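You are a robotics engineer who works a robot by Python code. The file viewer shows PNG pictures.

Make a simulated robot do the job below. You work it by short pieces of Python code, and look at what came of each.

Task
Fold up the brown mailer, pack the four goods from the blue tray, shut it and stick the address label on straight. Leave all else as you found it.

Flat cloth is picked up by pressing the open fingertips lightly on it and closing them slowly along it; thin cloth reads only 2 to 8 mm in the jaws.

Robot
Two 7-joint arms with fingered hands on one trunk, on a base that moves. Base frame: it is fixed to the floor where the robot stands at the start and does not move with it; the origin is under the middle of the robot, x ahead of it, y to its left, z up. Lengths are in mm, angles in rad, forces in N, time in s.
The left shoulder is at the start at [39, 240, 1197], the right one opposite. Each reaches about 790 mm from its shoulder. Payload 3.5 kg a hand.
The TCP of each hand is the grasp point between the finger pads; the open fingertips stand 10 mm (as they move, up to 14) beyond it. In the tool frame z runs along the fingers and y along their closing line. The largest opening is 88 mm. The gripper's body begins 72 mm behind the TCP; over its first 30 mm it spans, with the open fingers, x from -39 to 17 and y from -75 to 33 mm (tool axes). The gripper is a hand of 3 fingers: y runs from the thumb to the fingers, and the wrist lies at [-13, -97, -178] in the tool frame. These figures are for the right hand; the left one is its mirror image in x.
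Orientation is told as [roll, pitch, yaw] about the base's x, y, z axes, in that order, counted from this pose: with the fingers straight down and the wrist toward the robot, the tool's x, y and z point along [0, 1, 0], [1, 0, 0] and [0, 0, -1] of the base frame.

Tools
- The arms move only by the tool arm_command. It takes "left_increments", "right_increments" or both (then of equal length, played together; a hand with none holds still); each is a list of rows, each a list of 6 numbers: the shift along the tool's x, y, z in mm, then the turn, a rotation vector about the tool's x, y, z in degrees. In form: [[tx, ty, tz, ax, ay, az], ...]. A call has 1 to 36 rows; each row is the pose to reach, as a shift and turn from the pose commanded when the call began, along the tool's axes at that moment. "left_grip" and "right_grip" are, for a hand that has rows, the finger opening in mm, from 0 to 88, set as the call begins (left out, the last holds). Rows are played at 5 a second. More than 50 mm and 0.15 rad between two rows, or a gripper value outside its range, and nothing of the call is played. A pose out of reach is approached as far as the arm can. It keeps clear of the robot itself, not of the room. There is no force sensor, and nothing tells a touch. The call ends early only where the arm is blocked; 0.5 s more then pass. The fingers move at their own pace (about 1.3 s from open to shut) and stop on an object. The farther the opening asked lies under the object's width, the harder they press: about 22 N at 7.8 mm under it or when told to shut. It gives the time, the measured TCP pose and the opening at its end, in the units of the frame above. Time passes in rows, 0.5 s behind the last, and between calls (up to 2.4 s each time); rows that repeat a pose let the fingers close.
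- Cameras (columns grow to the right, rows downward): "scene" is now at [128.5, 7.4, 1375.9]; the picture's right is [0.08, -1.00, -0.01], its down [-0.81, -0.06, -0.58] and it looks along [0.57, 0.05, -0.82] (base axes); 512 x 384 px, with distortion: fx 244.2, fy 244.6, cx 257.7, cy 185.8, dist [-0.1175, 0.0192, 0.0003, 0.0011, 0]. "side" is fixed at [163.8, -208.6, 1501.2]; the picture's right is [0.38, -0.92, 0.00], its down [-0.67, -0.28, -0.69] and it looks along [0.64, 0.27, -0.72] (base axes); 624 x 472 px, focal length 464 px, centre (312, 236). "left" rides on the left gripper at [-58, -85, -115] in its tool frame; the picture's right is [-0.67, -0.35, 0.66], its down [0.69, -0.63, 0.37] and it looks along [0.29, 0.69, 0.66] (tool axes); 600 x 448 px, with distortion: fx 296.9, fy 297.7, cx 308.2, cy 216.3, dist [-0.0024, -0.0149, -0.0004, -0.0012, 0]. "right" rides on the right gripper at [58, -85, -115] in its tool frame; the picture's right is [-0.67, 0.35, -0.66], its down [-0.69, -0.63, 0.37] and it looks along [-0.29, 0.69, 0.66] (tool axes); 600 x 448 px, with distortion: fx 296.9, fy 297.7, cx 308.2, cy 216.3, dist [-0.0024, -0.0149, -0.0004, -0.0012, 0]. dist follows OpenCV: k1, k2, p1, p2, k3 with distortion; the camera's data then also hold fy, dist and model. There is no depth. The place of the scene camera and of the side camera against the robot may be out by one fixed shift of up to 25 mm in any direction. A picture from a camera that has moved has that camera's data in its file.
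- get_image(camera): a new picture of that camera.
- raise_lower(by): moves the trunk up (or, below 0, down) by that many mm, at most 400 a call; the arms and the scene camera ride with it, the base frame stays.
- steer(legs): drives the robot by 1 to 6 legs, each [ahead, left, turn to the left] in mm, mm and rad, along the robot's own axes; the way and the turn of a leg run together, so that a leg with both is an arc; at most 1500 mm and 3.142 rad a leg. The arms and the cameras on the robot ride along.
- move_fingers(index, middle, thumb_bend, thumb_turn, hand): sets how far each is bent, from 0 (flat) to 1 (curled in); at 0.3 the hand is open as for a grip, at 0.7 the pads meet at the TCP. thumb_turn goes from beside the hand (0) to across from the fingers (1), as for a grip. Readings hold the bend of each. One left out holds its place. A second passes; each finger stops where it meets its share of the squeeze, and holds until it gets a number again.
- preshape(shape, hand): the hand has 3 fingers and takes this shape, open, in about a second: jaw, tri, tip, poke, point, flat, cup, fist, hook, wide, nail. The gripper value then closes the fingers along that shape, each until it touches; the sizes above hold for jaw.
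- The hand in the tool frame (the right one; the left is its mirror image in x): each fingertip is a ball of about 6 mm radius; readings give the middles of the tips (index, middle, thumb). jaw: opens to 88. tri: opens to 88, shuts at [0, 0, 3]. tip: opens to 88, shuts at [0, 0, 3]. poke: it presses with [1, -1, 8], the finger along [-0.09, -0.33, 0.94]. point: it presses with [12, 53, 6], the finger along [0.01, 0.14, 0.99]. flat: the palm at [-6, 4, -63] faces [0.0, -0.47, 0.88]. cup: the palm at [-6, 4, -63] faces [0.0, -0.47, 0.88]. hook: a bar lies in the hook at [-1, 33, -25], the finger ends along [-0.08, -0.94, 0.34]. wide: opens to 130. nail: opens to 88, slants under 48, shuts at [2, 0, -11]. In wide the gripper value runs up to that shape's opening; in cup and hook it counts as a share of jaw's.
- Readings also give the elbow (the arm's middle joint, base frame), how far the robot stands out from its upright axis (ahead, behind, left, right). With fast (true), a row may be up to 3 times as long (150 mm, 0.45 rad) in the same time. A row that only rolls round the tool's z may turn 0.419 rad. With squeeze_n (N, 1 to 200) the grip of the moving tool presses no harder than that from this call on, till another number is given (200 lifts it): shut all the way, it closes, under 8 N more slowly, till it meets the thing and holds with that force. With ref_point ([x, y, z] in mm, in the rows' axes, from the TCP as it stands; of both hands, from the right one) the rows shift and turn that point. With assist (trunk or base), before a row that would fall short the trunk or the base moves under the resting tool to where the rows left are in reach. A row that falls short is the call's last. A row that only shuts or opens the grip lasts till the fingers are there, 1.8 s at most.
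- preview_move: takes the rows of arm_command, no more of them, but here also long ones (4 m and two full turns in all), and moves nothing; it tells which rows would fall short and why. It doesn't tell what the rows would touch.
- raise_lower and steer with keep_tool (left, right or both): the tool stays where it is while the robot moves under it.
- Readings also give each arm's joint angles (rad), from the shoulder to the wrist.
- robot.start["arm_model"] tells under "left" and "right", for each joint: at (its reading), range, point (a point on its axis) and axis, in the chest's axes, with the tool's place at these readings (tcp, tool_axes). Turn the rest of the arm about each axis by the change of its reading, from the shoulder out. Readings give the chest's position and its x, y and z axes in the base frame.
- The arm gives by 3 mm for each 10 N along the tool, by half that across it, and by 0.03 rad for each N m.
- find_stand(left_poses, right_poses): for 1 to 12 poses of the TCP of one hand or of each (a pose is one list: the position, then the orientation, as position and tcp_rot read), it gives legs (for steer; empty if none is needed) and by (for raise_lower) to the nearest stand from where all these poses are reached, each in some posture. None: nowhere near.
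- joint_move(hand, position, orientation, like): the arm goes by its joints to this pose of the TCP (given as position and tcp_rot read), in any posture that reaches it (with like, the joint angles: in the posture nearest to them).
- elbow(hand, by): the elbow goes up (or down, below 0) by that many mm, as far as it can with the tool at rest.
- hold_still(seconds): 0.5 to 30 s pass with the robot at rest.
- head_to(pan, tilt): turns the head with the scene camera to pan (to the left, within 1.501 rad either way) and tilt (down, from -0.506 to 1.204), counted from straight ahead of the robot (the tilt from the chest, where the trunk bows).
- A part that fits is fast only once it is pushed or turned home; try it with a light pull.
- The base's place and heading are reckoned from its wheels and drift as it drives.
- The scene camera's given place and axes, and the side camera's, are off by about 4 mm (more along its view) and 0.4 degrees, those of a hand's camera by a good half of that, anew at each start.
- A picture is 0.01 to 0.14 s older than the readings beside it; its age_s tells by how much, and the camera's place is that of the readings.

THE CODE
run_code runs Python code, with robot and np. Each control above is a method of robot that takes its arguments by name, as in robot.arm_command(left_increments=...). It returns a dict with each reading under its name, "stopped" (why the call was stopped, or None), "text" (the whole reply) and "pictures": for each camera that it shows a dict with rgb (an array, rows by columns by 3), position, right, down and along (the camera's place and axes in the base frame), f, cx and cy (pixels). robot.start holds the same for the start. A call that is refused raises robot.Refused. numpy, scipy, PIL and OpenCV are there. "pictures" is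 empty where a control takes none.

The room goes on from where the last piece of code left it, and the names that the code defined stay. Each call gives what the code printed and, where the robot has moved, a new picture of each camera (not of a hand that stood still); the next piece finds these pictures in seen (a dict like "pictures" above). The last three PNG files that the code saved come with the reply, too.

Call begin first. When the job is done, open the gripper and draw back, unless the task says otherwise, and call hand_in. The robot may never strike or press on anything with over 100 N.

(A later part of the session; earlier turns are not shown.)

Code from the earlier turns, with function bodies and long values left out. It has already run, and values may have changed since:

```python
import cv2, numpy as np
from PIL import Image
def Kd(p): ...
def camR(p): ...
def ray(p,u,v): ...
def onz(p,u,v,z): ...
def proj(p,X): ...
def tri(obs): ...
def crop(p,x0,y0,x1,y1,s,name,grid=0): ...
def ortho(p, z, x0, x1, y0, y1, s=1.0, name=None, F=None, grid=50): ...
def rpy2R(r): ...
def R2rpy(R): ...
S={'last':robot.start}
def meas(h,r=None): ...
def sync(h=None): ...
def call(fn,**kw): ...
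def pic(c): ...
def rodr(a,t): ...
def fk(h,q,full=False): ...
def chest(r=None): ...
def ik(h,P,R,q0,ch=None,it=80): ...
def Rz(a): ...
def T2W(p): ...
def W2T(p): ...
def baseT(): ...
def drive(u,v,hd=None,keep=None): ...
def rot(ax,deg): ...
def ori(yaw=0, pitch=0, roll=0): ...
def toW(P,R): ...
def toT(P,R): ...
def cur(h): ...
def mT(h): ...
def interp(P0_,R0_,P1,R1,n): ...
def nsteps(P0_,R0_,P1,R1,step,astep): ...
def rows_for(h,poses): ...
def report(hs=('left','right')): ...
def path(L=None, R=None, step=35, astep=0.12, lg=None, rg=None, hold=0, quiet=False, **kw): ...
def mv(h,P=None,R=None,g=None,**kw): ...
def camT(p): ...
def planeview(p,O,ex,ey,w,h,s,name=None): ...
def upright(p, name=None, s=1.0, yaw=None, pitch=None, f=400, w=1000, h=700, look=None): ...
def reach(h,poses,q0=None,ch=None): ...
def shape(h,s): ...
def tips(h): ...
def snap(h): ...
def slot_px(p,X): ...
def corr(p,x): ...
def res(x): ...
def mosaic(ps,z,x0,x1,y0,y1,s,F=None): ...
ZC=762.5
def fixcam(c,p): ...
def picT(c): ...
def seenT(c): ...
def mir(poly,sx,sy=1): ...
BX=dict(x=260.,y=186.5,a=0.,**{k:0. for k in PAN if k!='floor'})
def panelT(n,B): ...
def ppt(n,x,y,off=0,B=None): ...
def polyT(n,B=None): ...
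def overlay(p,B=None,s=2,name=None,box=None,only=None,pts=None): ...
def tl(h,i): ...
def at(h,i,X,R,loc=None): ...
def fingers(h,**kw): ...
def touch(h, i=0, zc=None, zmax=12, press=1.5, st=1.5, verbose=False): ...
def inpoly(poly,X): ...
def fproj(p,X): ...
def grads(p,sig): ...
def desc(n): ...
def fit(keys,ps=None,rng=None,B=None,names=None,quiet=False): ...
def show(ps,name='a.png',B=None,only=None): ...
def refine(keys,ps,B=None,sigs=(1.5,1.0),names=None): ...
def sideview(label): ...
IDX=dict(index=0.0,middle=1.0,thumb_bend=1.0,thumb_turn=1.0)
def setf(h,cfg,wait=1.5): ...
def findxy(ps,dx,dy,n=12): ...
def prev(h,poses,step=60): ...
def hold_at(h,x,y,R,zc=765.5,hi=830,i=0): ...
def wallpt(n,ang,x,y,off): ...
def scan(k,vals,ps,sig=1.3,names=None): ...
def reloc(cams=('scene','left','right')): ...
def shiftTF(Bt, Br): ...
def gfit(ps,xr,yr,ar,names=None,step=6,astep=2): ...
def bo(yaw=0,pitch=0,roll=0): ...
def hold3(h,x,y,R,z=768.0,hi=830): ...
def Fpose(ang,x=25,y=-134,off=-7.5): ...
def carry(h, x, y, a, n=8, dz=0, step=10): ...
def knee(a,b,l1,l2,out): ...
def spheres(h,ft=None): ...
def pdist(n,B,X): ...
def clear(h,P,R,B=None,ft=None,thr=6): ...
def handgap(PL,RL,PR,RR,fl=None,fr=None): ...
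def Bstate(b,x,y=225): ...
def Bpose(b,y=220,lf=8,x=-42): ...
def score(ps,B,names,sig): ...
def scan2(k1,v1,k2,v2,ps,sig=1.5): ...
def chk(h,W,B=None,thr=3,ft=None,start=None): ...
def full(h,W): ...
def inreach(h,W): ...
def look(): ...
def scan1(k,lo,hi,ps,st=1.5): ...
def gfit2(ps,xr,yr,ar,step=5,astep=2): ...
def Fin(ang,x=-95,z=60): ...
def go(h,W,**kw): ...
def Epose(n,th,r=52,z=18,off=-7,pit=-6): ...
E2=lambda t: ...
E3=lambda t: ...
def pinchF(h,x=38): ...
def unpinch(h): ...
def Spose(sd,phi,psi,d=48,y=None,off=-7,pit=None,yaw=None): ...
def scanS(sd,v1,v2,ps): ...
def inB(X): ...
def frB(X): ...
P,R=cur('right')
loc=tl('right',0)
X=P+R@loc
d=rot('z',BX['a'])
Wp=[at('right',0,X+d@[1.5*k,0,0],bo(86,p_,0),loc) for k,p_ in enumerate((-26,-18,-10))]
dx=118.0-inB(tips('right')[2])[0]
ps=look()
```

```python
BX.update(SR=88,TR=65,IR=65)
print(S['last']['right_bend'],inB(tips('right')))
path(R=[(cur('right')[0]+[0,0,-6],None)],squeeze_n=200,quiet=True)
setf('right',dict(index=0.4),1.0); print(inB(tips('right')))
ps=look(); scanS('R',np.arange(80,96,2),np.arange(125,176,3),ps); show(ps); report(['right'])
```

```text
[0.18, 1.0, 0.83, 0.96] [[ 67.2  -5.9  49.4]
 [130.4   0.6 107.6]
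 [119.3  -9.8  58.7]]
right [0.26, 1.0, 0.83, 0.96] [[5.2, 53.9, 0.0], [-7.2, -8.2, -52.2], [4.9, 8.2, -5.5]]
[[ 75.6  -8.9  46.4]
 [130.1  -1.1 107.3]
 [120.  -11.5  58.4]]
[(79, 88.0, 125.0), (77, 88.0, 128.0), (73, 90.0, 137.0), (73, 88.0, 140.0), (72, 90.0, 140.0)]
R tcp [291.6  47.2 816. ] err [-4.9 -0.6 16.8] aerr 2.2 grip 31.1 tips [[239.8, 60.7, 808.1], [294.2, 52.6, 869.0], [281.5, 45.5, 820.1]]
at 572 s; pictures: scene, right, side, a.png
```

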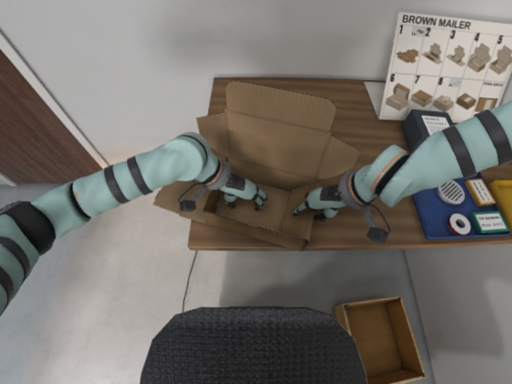

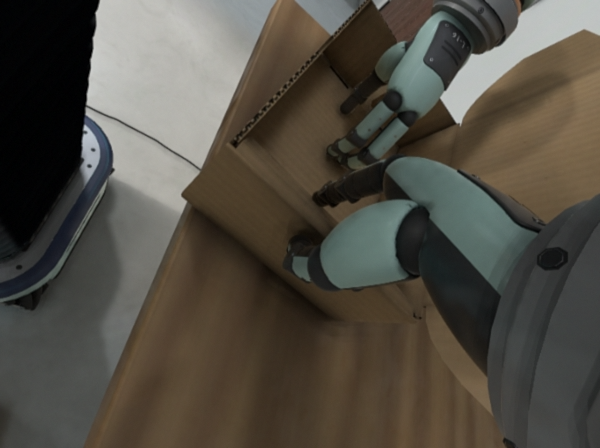

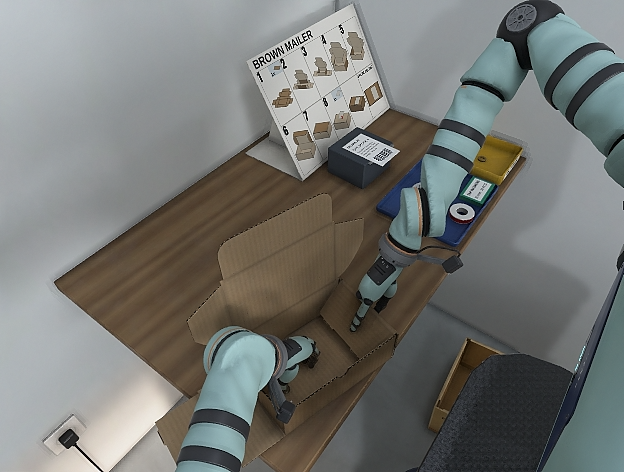

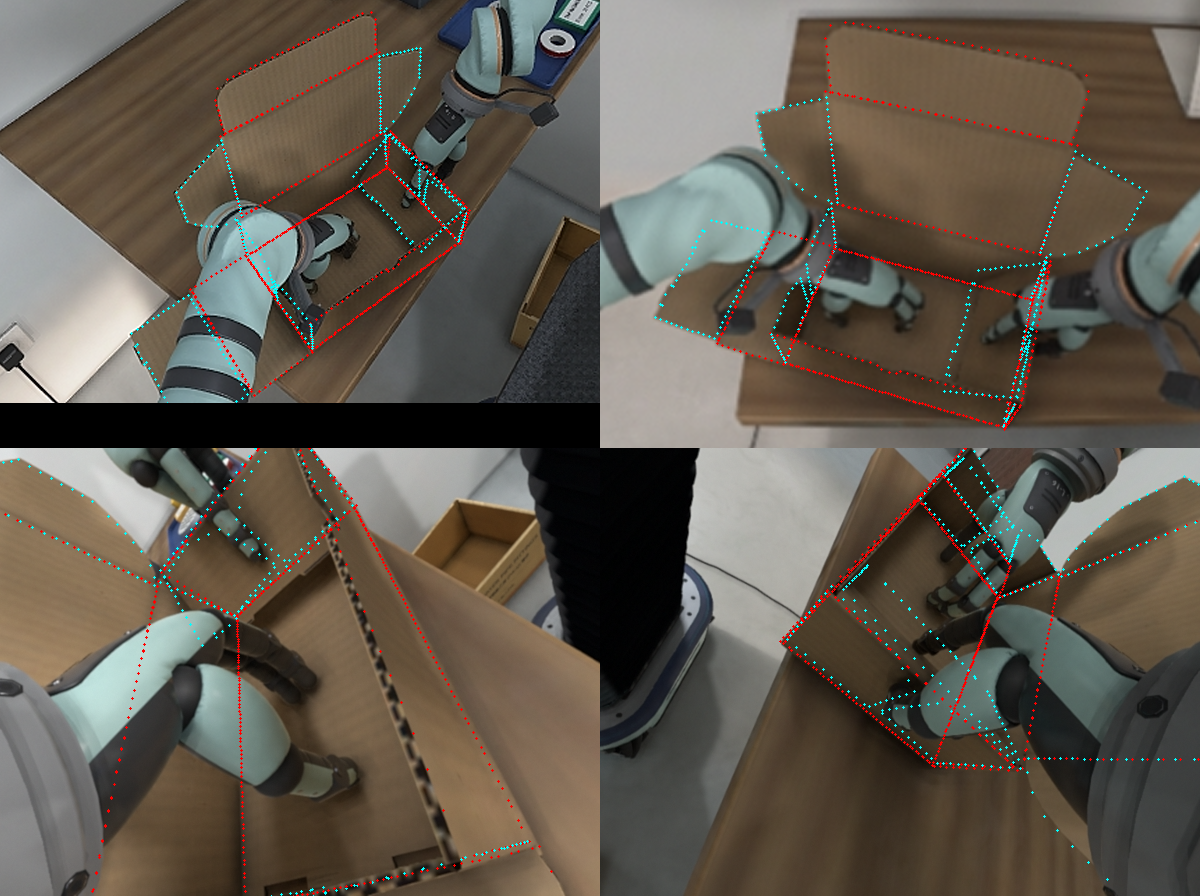

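```python
path(R=[(cur('right')[0]+[-3,0,18.5],None)],step=6); print(inB(tips('right')),S['last']['right_bend'])
ps=look(); scanS('R',np.arange(80,96,2),np.arange(125,176,3),ps); show(ps); crop(ps[2],60,0,420,230,3,'b.png');
```

```text
R tcp [291.6  45.2 819.7] err [-1.9 -2.6  2. ] aerr 0.5 grip 34.8 tips [[240.0, 59.1, 810.7], [294.0, 51.7, 870.4], [284.3, 38.5, 823.9]]
[[ 76.3 -10.4  49. ]
 [130.2  -2.  108.7]
 [124.6 -17.4  62.2]] [0.27, 1.0, 0.77, 0.92]
[(84, 88.0, 140.0), (81, 88.0, 164.0), (81, 88.0, 161.0), (80, 88.0, 125.0), (79, 88.0, 128.0)]
at 573 s; pictures: scene, right, side, a.png, b.png
```

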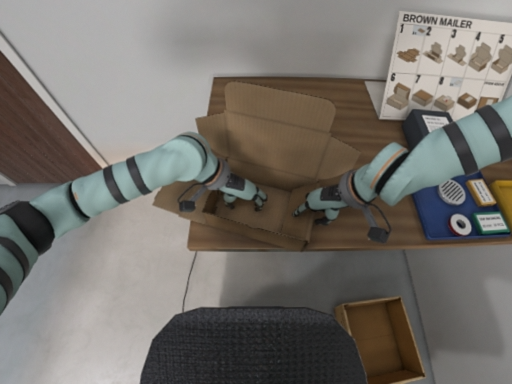

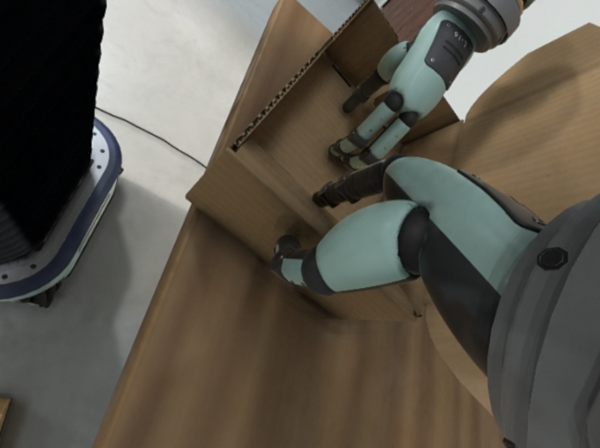

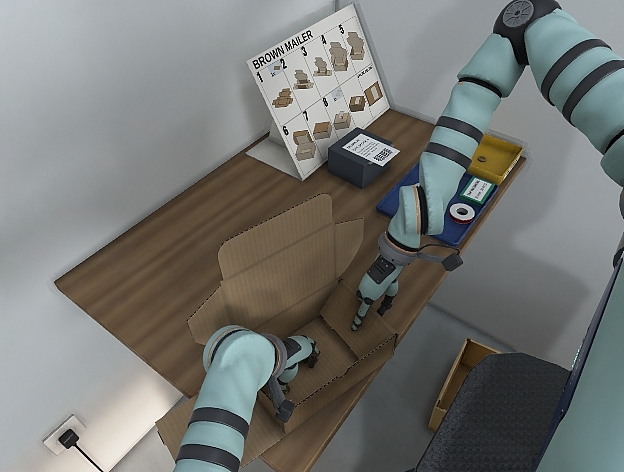

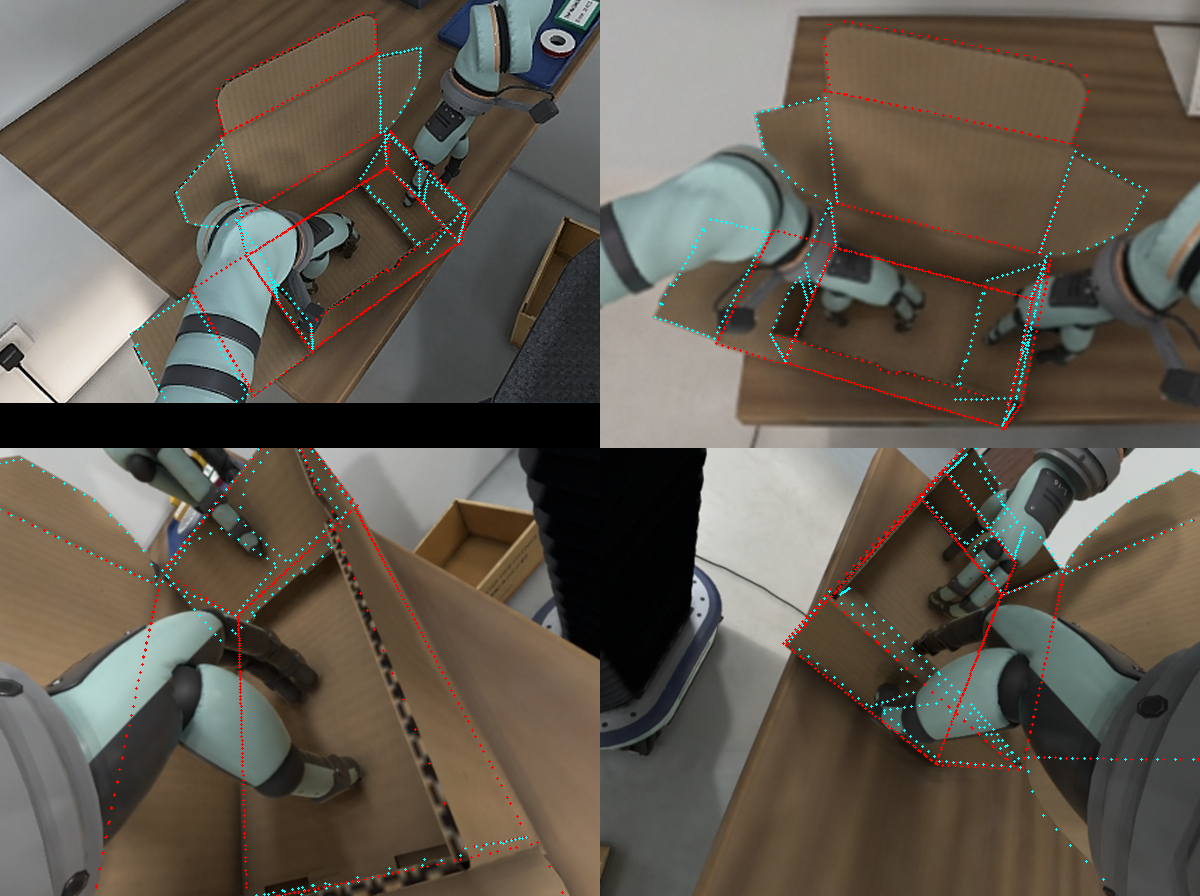

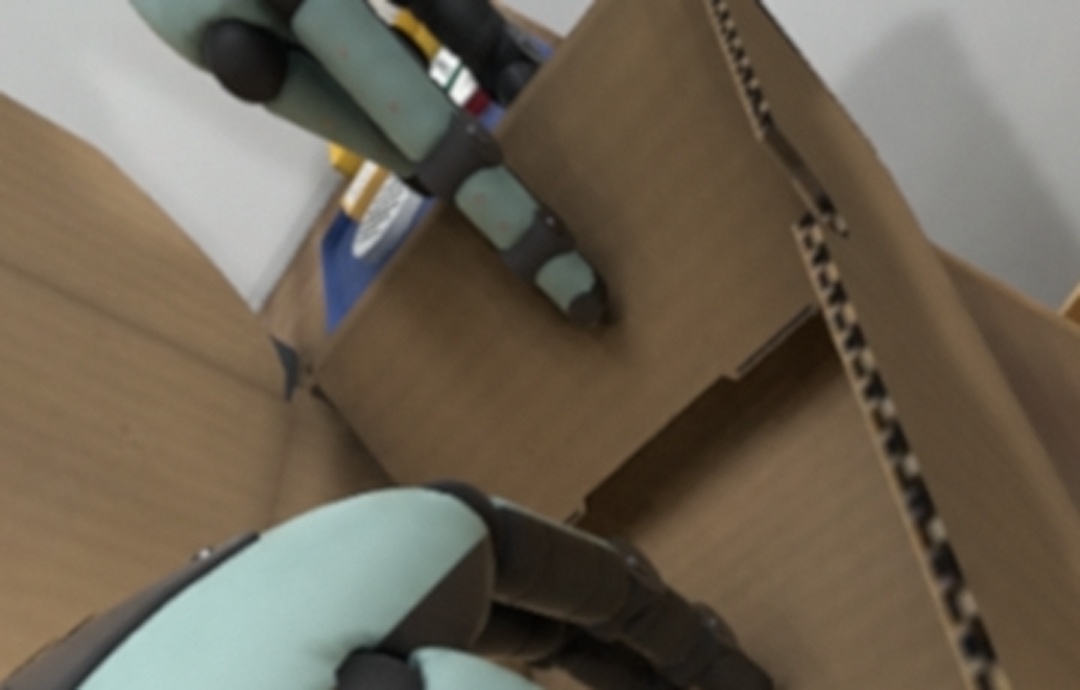

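```python
setf('right',dict(index=0.6,thumb_bend=0.86,thumb_turn=1.0),1.5); print(inB(tips('right'))); report(['right'])
ps=look(); scanS('R',np.arange(80,96,2),np.arange(135,184,3),ps); show(ps); crop(ps[2],60,0,420,230,3,'b.png');
```

```text
right [0.29, 1.0, 0.9, 0.93] [[5.0, 51.5, 1.0], [-7.2, -8.5, -49.9], [7.8, 13.3, -7.3]]
[[ 81.4 -10.   48.2]
 [132.5  -1.4 108.6]
 [117.4 -15.2  62.9]]
R tcp [294.1  45.  819.7] err [ 0.6 -2.8  2. ] aerr 0.3 grip 24.8 tips [[244.9, 58.0, 809.9], [296.4, 51.6, 870.3], [277.9, 42.7, 824.6]]
[(85, 90.0, 147.0), (83, 90.0, 153.0), (83, 90.0, 144.0), (83, 90.0, 141.0), (81, 94.0, 135.0)]
at 576 s; pictures: scene, right, side, a.png, b.png
```

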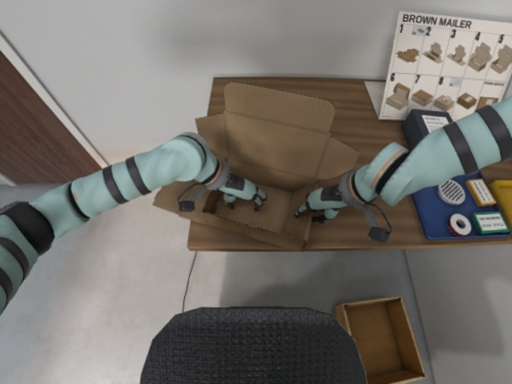

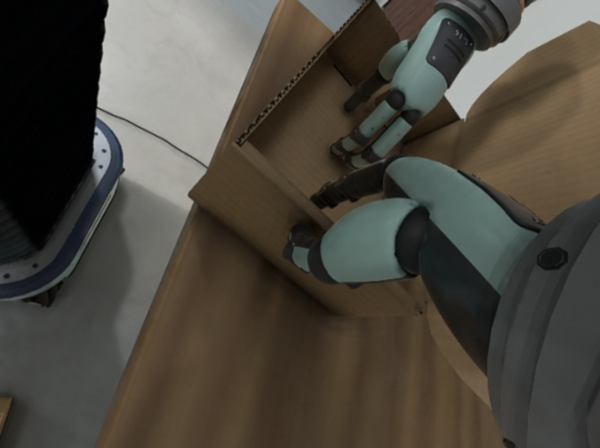

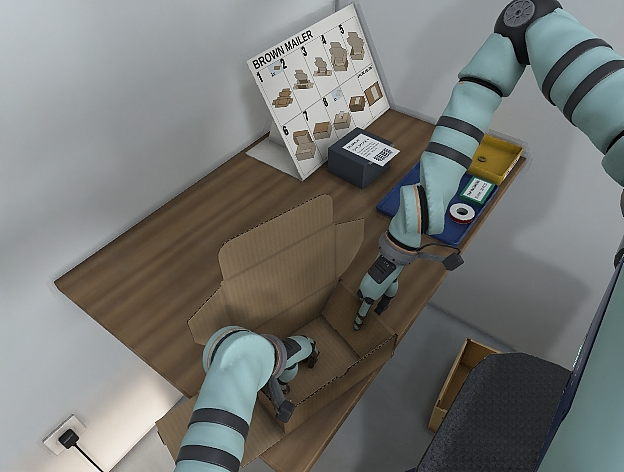

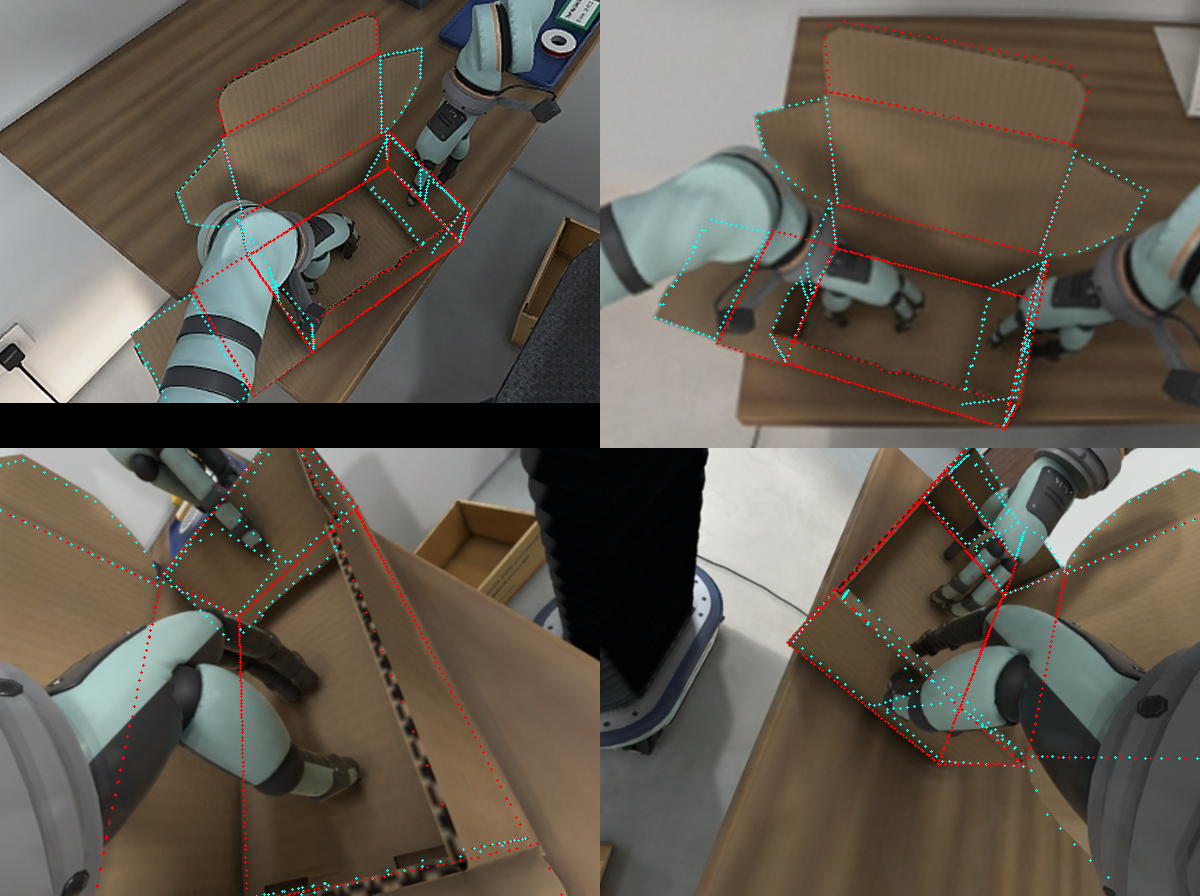

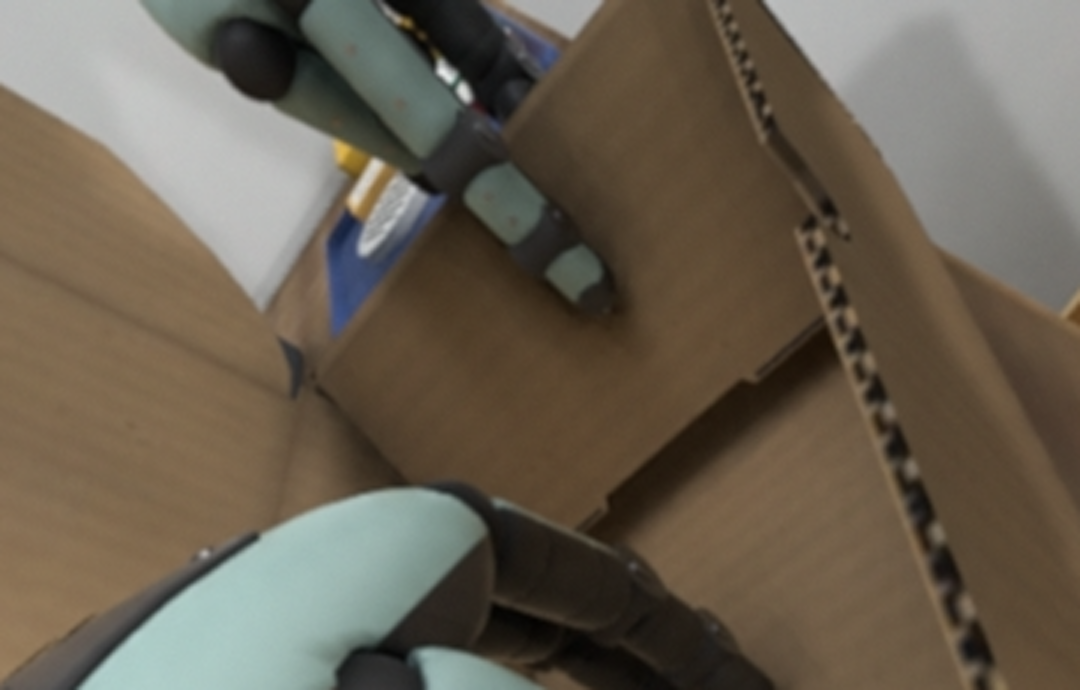

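```python
setf('right',dict(index=0.05),1.0); print(inB(tips('right')))
P,R=cur('right')
Wp=[Spose('R',90,112,d=50,pit=-30)[0]]
path(R=Wp,step=6); print(inB(tips('right')))
setf('right',IDX,1.0)
Wp=[Spose('R',f,p_,d=48,y=-8)[0] for f,p_ in ((88,100),(80,92),(70,80),(60,68),(50,56),(40,44),(32,36))]
assert inreach('right',Wp); path(R=Wp,step=10)
ps=look(); scanS('R',np.arange(36,70,2),np.arange(30,110,3),ps); scan2('B',np.arange(70,92,1.5),'lid',np.arange(-6,10,2),ps); refine(['x','y','a'],ps); show(ps)
```

```text
right [0.05, 1.0, 0.85, 0.89] [[9.1, 76.9, -16.1], [-7.2, -8.5, -49.9], [13.1, 13.4, -10.7]]
[[ 53.6 -12.9  60. ]
 [133.   -2.1 107.8]
 [116.7 -21.2  65.4]]
R tcp [299.2  42.6 850.5] err [-2.7 -3.5  1. ] aerr 0.3 grip 44.6 tips [[226.6, 62.3, 826.2], [285.7, 55.7, 898.0], [274.3, 37.4, 853.5]]
[[ 62.6 -11.1  64.5]
 [121.1  -0.5 136.3]
 [115.4 -21.3  91.8]]
right [0.01, 1.0, 1.0, 0.93] [[10.1, 79.9, -19.3], [-8.4, -5.3, -47.9], [9.5, 30.7, -28.4]]
R tcp [405.2   6.1 780.8] err [-3.1 -1.6  1.5] aerr 0.2 grip 35.7 tips [[358.8, 23.7, 847.8], [439.2, -5.2, 814.1], [395.8, 1.0, 822.3]]
[(152, 68.0, 108.0), (127, 68.0, 105.0), (114, 66.0, 108.0), (110, 68.0, 102.0), (106, 68.0, 99.0)]
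[(326, 83.5, 4.0), (320, 85.0, 2.0), (302, 82.0, 6.0), (293, 86.5, 0.0), (273, 80.5, 8.0)]
{'x': 167.5, 'y': 90.9, 'a': -17.0} 689
at 587 s; pictures: scene, right, left, side, a.png
```

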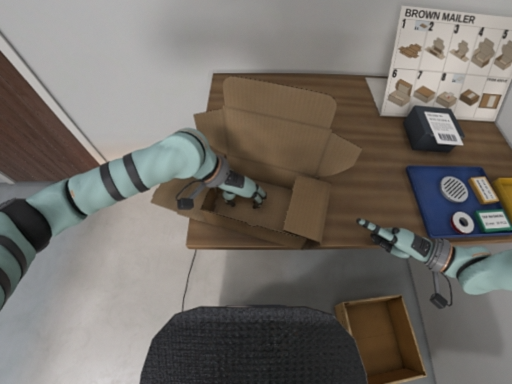

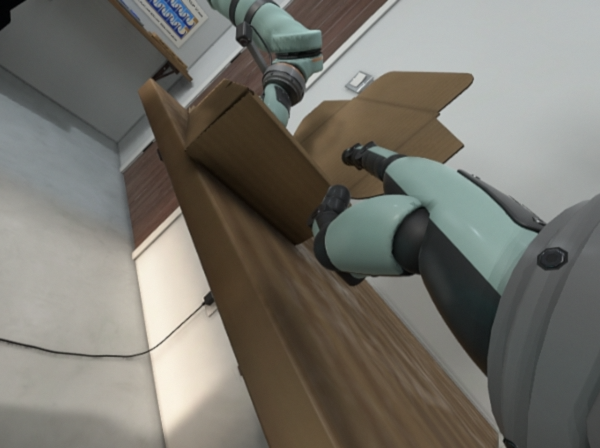

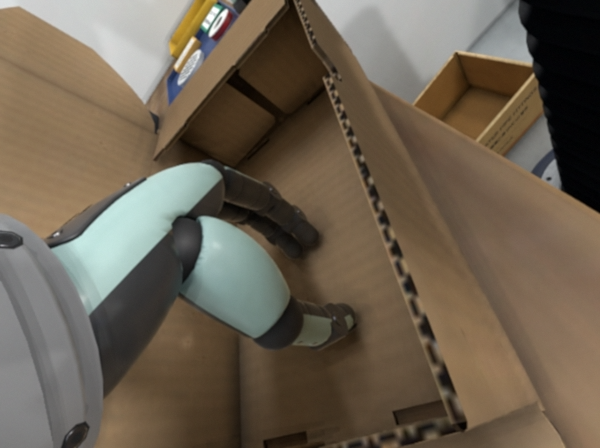

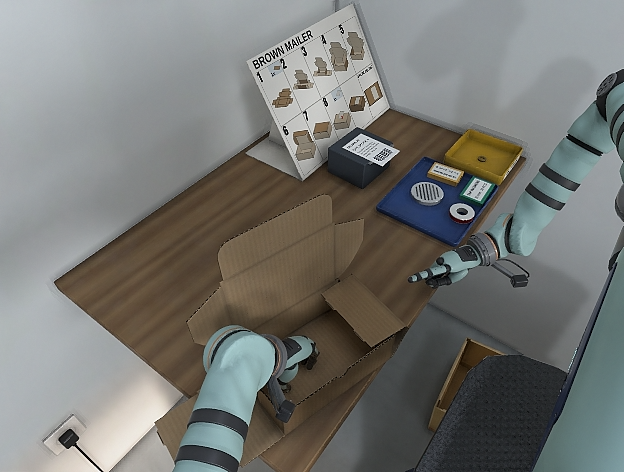

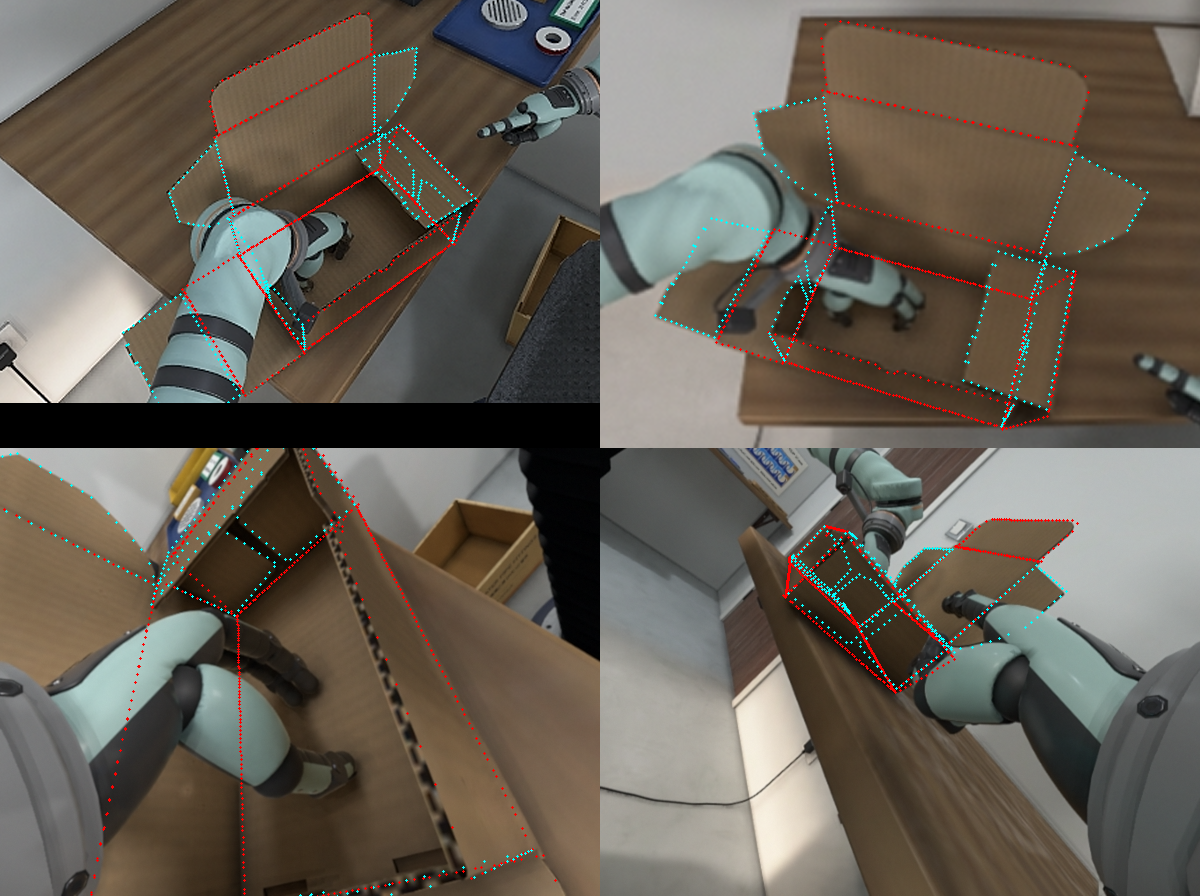

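```python
BX.update(x=168.5,y=90.8,a=-16.8)
def Jpose(sd,F,T,y=-6,yaw=86):
    s=-1 if sd=='L' else 1; F=np.array(F,float);T=np.array(T,float); c=(F+T)/2
    pit=np.degrees(np.arctan2(F[1]-T[1],T[0]-F[0])); R=bo(s*yaw,pit,0); op=np.linalg.norm(F-T)-12
    return (frB([s*c[0],y,c[1]])-R@[0,0,2.5],R),float(np.clip(op,0,88))
def jawft(h,op):
    m=1 if h=='right' else -1; y=op/2+6; return [[5*m,y,3],[-9*m,y,3],[0,-y,2]]
JS=[((70,94),(157,56)),((68,86),(151,50)),((58,79),(135,50)),((49,67),(119,50)),((54,53),(118.5,47)),((63,41),(118.5,40)),((76,31),(118.5,33)),((90,26),(118.5,28)),((103,25),(117,26))]
JB=[(68,108),(68,108),(78,108),(90,106),(90,120),(90,136),(90,153),(90,170),(90,180)]
for (F,T),(f,p_) in zip(JS,JB):
    q,op=Jpose('R',F,T); print(round(op),clear('right',*q,{**BX,'SR':f,'TR':p_/2,'IR':p_/2},jawft('right',op),thr=4),handgap(*mT('left'),*q,None,jawft('right',op)))
q,op=Jpose('R',*JS[0])
go('right',[(cur('right')[0]+[30,0,70],None),(q[0]+[40,-10,60],q[1])],quiet=True)
shape('right','jaw'); mv('right',g=op,hold=10,quiet=True)
assert inreach('right',[Jpose('R',*j)[0] for j in JS])
go('right',[q],step=12,quiet=True)
def jstep(sd,j,**kw):
    h='left' if sd=='L' else 'right'; q,op=Jpose(sd,*j); path(**{('L' if sd=='L' else 'R'):[q],('lg' if sd=='L' else 'rg'):op},step=5,astep=0.08,quiet=True,**kw)
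    e=mT(h)[0]-cur(h)[0]; print(round(op),S['last'][h+'_grip_width'],inB(tips(h)).round().tolist(),'err',e)
    if np.linalg.norm(e)>9: raise RuntimeError('load')
for j in JS[1:4]: jstep('R',j)
ps=look(); scanS('R',np.arange(76,96,2),np.arange(90,135,3),ps); show(ps)
```

```text
83 {} (69, 'idx', 'idxtip')
78 {'idxtip/IR': 0, 'midtip/IR': 0} (66, 'idx', 'idxtip')
70 {'th/SR': 2, 'th/TR': 2, 'idxtip/IR': 2, 'midtip/IR': 2} (55, 'idx', 'idxtip')
60 {'th/eFR': 1, 'thtip/eFR': 1, 'th/SR': -1, 'thtip/SR': 0, 'th/TR': -1, 'idxtip/IR': -1, 'midtip/IR': -2, 'th/IR': 3} (43, 'idx', 'idxtip')
53 {'th/eFR': -2, 'thtip/eFR': 0, 'th/SR': -4, 'thtip/SR': 0, 'th/TR': -4, 'idxtip/IR': -2, 'midtip/IR': -2, 'th/IR': 1} (44, 'idx', 'mid')
44 {'th/eFR': -1, 'thtip/eFR': 0, 'th/SR': -2, 'thtip/SR': 0, 'th/TR': -2, 'idxtip/IR': 0, 'midtip/IR': -1, 'th/IR': 2} (45, 'idx', 'mid')
31 {'th/eFR': -1, 'thtip/eFR': 0, 'th/SR': -1, 'thtip/SR': 0, 'th/TR': -1, 'idxtip/IR': 0, 'midtip/IR': -1, 'th/IR': 3} (50, 'mid', 'mid')
17 {'th/eFR': 0, 'thtip/eFR': 0, 'th/SR': 0, 'thtip/SR': 0, 'th/TR': 0, 'idxtip/IR': 1, 'midtip/IR': 0} (60, 'mid', 'mid')
2 {'idxtip/eFR': 1, 'midtip/eFR': 3, 'th/eFR': -2, 'thtip/eFR': -2, 'midtip/eBR': 0, 'idxtip/SR': 2, 'midtip/SR': 1, 'th/SR': -3, 'thtip/SR': -2, 'th/TR': -3, 'idx/IR': 2, 'idxtip/IR': -3, 'mid/IR': 3, 'midtip/IR': -4, 'th/IR': 2, 'thtip/IR': 3} (73, 'mid', 'mid')
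78 77.6 [[68.0, -11.0, 85.0], [68.0, 3.0, 86.0], [148.0, -12.0, 50.0]] err [-2.2 -2.2  1. ]
70 70.6 [[56.0, -11.0, 80.0], [56.0, 3.0, 79.0], [135.0, -12.0, 51.0]] err [-2.5 -1.4  0.8]
60 59.9 [[48.0, -12.0, 68.0], [49.0, 3.0, 68.0], [119.0, -11.0, 52.0]] err [-1.5 -2.6  2. ]
[(96, 88.0, 111.0), (92, 90.0, 108.0), (91, 92.0, 105.0), (89, 90.0, 105.0), (89, 88.0, 108.0)]
at 597 s; pictures: scene, right, side, a.png
```

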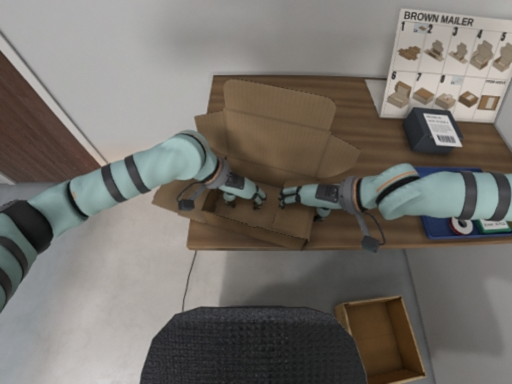

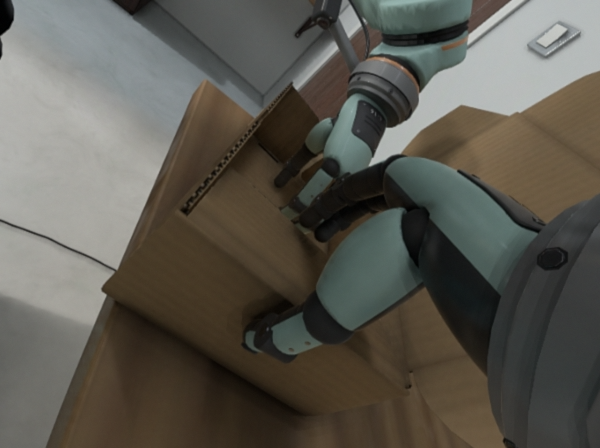

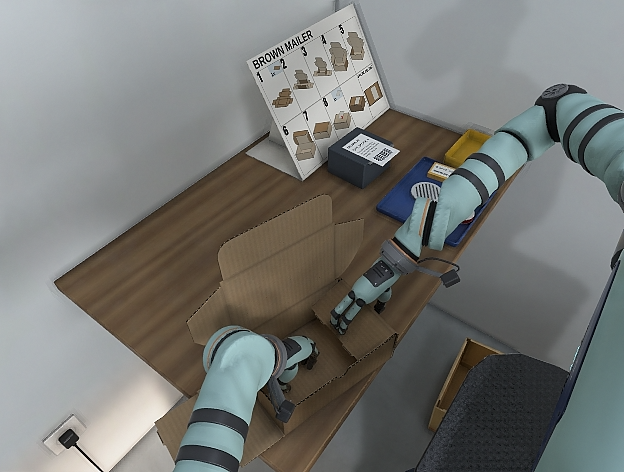

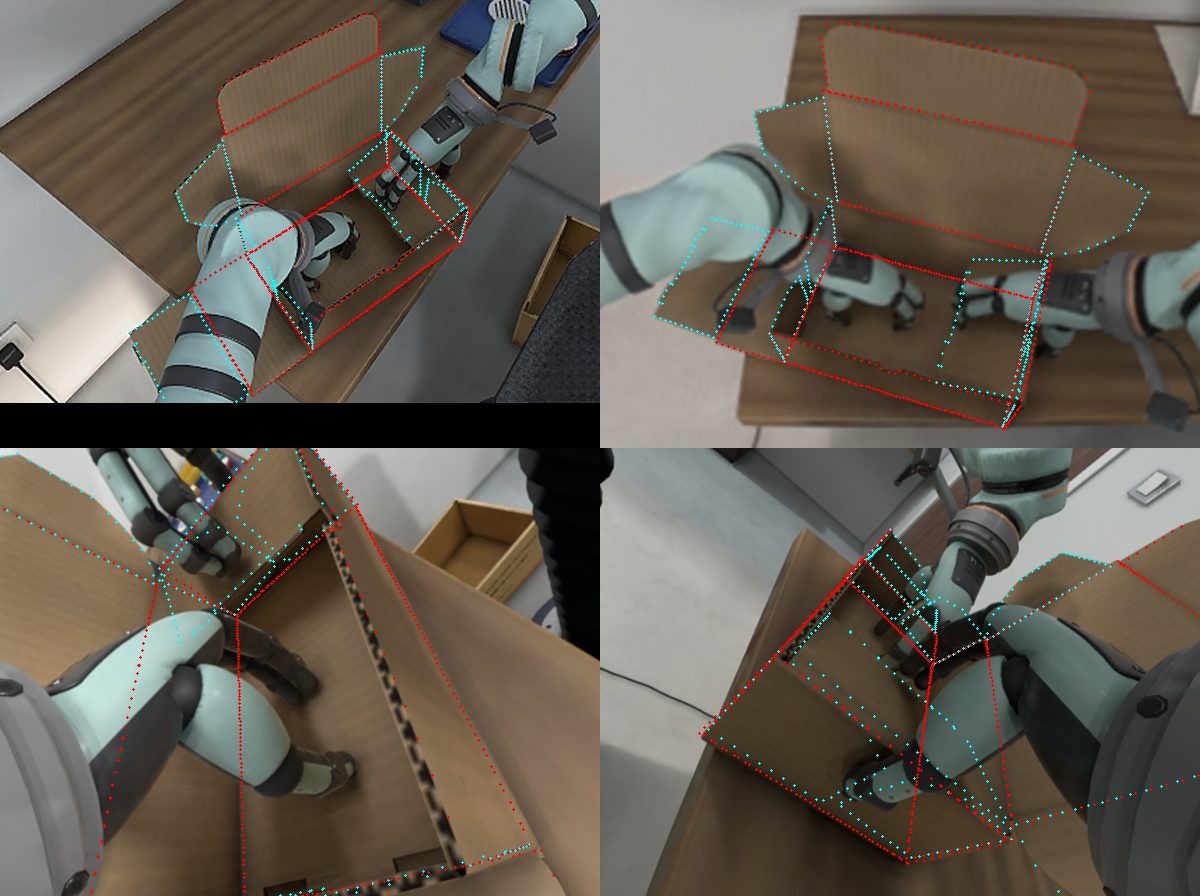

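```python
for j in [((54,54),(121,46)),((63,41),(120.5,38)),((76,31),(120,31)),((88,26),(119.5,27))]: jstep('R',j,hold=2)
ps=look(); scanS('R',np.arange(80,96,2),np.arange(145,186,3),ps); show(ps); crop(ps[2],60,0,420,230,3,'b.png');
```

```text
55 56.9 [[53.0, -12.0, 54.0], [54.0, 2.0, 55.0], [123.0, -12.0, 47.0]] err [-1.6 -2.9  1.4]
46 37.4 [[70.0, -13.0, 41.0], [70.0, 2.0, 41.0], [120.0, -11.0, 38.0]] err [-0.4 -3.2  0.1]
32 32.3 [[76.0, -12.0, 33.0], [77.0, 2.0, 33.0], [121.0, -10.0, 34.0]] err [-1.  -2.7  2.6]
20 22.1 [[86.0, -13.0, 29.0], [85.0, 2.0, 29.0], [118.0, -10.0, 31.0]] err [-2.8 -2.1  3.4]
[(93, 92.0, 154.0), (91, 92.0, 157.0), (85, 94.0, 157.0), (84, 94.0, 154.0), (82, 94.0, 145.0)]
at 603 s; pictures: scene, right, side, a.png, b.png
```

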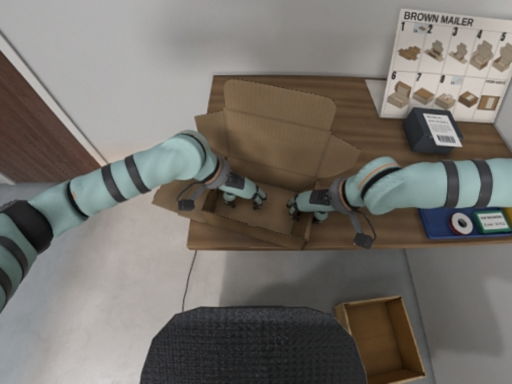

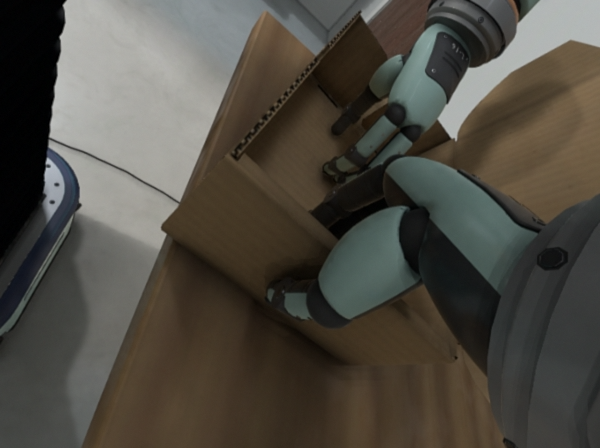

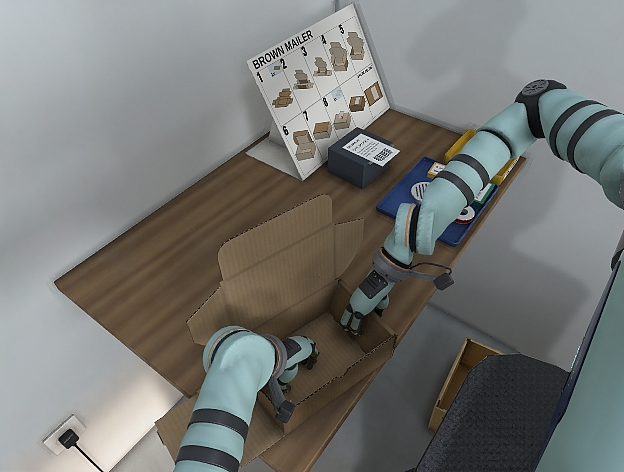

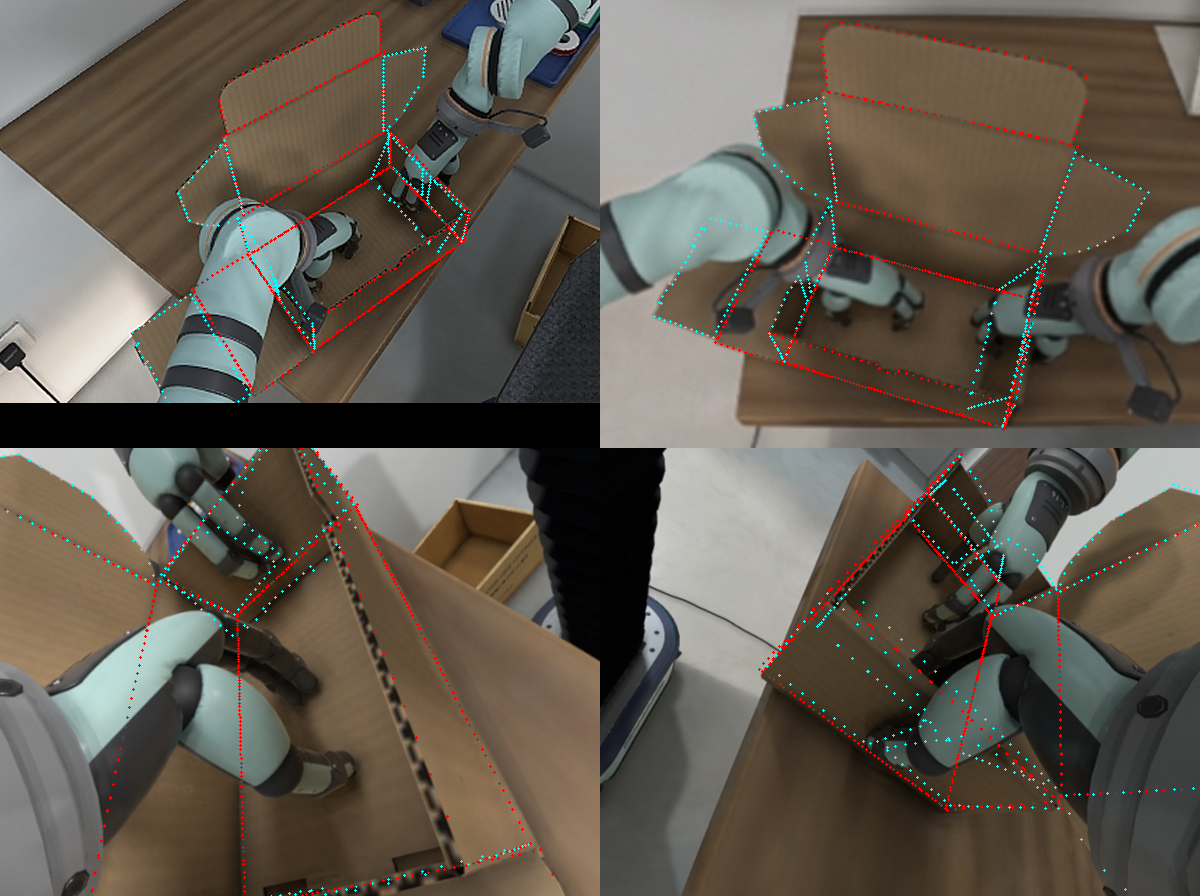

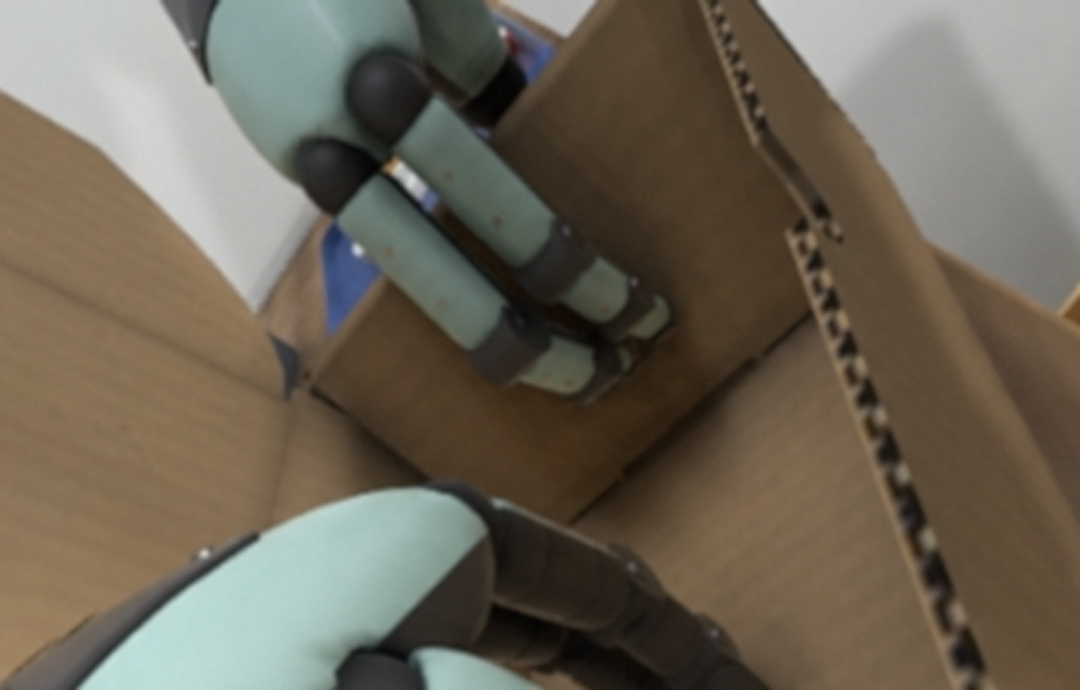

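```python
print(BX)
print(cur('right'),mT('right'))
print(S['last'].keys())
```

```text
{'x': 168.5, 'y': 90.8, 'a': -16.8, 'F': 88.5, 'B': 83.5, 'lid': 4.0, 'tuck': 0.0, 'eFL': 88.0, 'eBL': 89.5, 'dL': 11.760000000000002, 'SL': 0.0, 'TL': 0.0, 'IL': 0.0, 'eFR': 88.5, 'eBR': 89.5, 'dR': 0.0, 'SR': 92.0, 'TR': 77.0, 'IR': 77.0}
(array([266. ,  55.1, 790.7]), array([[-0.4, -0.9,  0. ],
       [-0.9,  0.4, -0. ],
       [-0. , -0. , -1. ]])) (array([263.2,  53. , 794.1]), array([[-0.3, -0.9,  0. ],
       [-0.9,  0.3, -0. ],
       [-0. , -0. , -1. ]]))
dict_keys(['stopped', 'text', 'clock', 'left_position', 'left_tcp_rot', 'left_grip_width', 'left_shape', 'left_bend', 'left_fingertips', 'left_joint angles', 'left_elbow', 'right_position', 'right_tcp_rot', 'right_grip_width', 'right_shape', 'right_bend', 'right_fingertips', 'right_joint angles', 'right_elbow', "right joints allow a turn about the tool's z of", 'trunk travel left (down, up)', 'robot x, y, heading', 'stands out', 'chest position', 'chest axes', 'head pan, tilt', 'pictures'])
at 603 s; pictures: none, as the robot has not moved
```

```python
ps=look()
show(ps,'a.png')
Image.fromarray(np.hstack([ps[2]['rgb'],ps[3]['rgb']])).save('b.png')
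report()
print(inB(tips('right')), inB(tips('left')))
```

```text
L tcp [128.7  96.8 772.6] err [2.3 2.  8.1] aerr 0.4 grip 41.4 tips [[154.5, 91.0, 770.3], [154.4, 104.7, 770.5], [101.6, 98.0, 769.9]]
R tcp [263.2  53.  794.1] err [-2.8 -2.1  3.4] aerr 0.6 grip 22.1 tips [[247.3, 53.4, 790.4], [250.5, 68.1, 790.6], [278.1, 46.8, 793.0]]
[[ 86.3 -13.1  28.7]
 [ 85.    1.9  28.9]
 [117.6 -10.5  31.3]] [[-13.5  -3.8   8.6]
 [-17.5   9.3   8.8]
 [-66.1 -12.5   8.2]]
at 603 s; pictures: a.png, b.png
```

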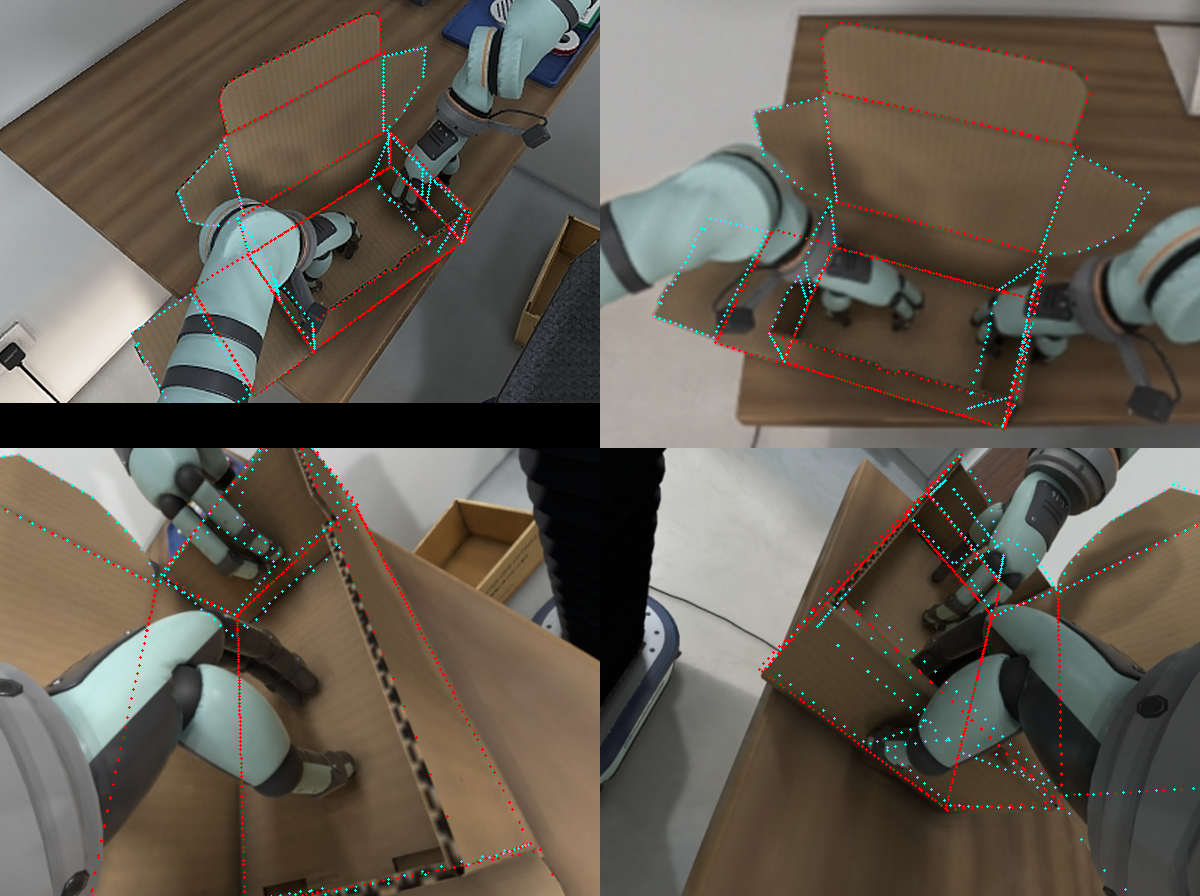

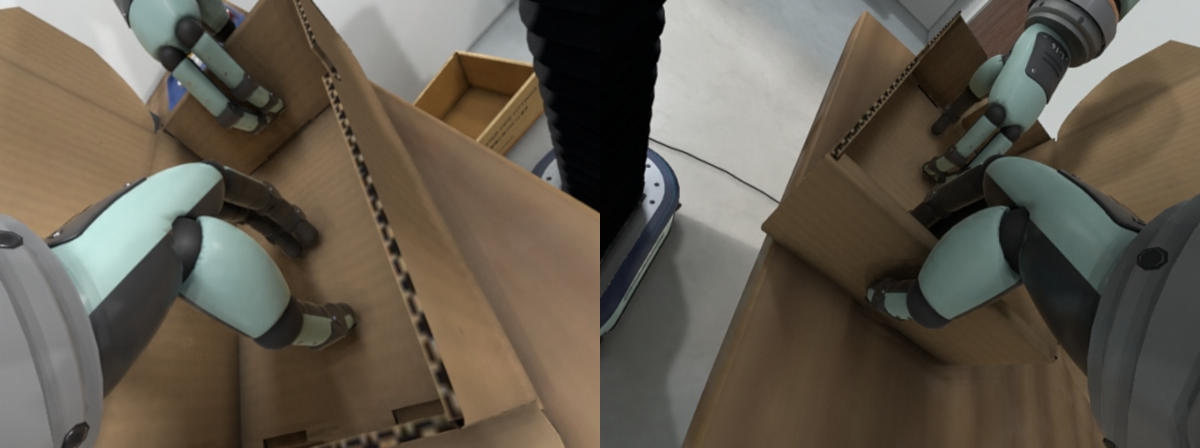

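```python
jstep('R',((96,25),(118,26)),hold=8)
ps=look()
crop(ps[2],150,20,400,220,4,'b.png')
```

```text
10 19.8 [[88.0, -15.0, 28.0], [88.0, 0.0, 28.0], [118.0, -10.0, 31.0]] err [-4.3 -3.3  4.3]
at 605 s; pictures: scene, side, b.png
```

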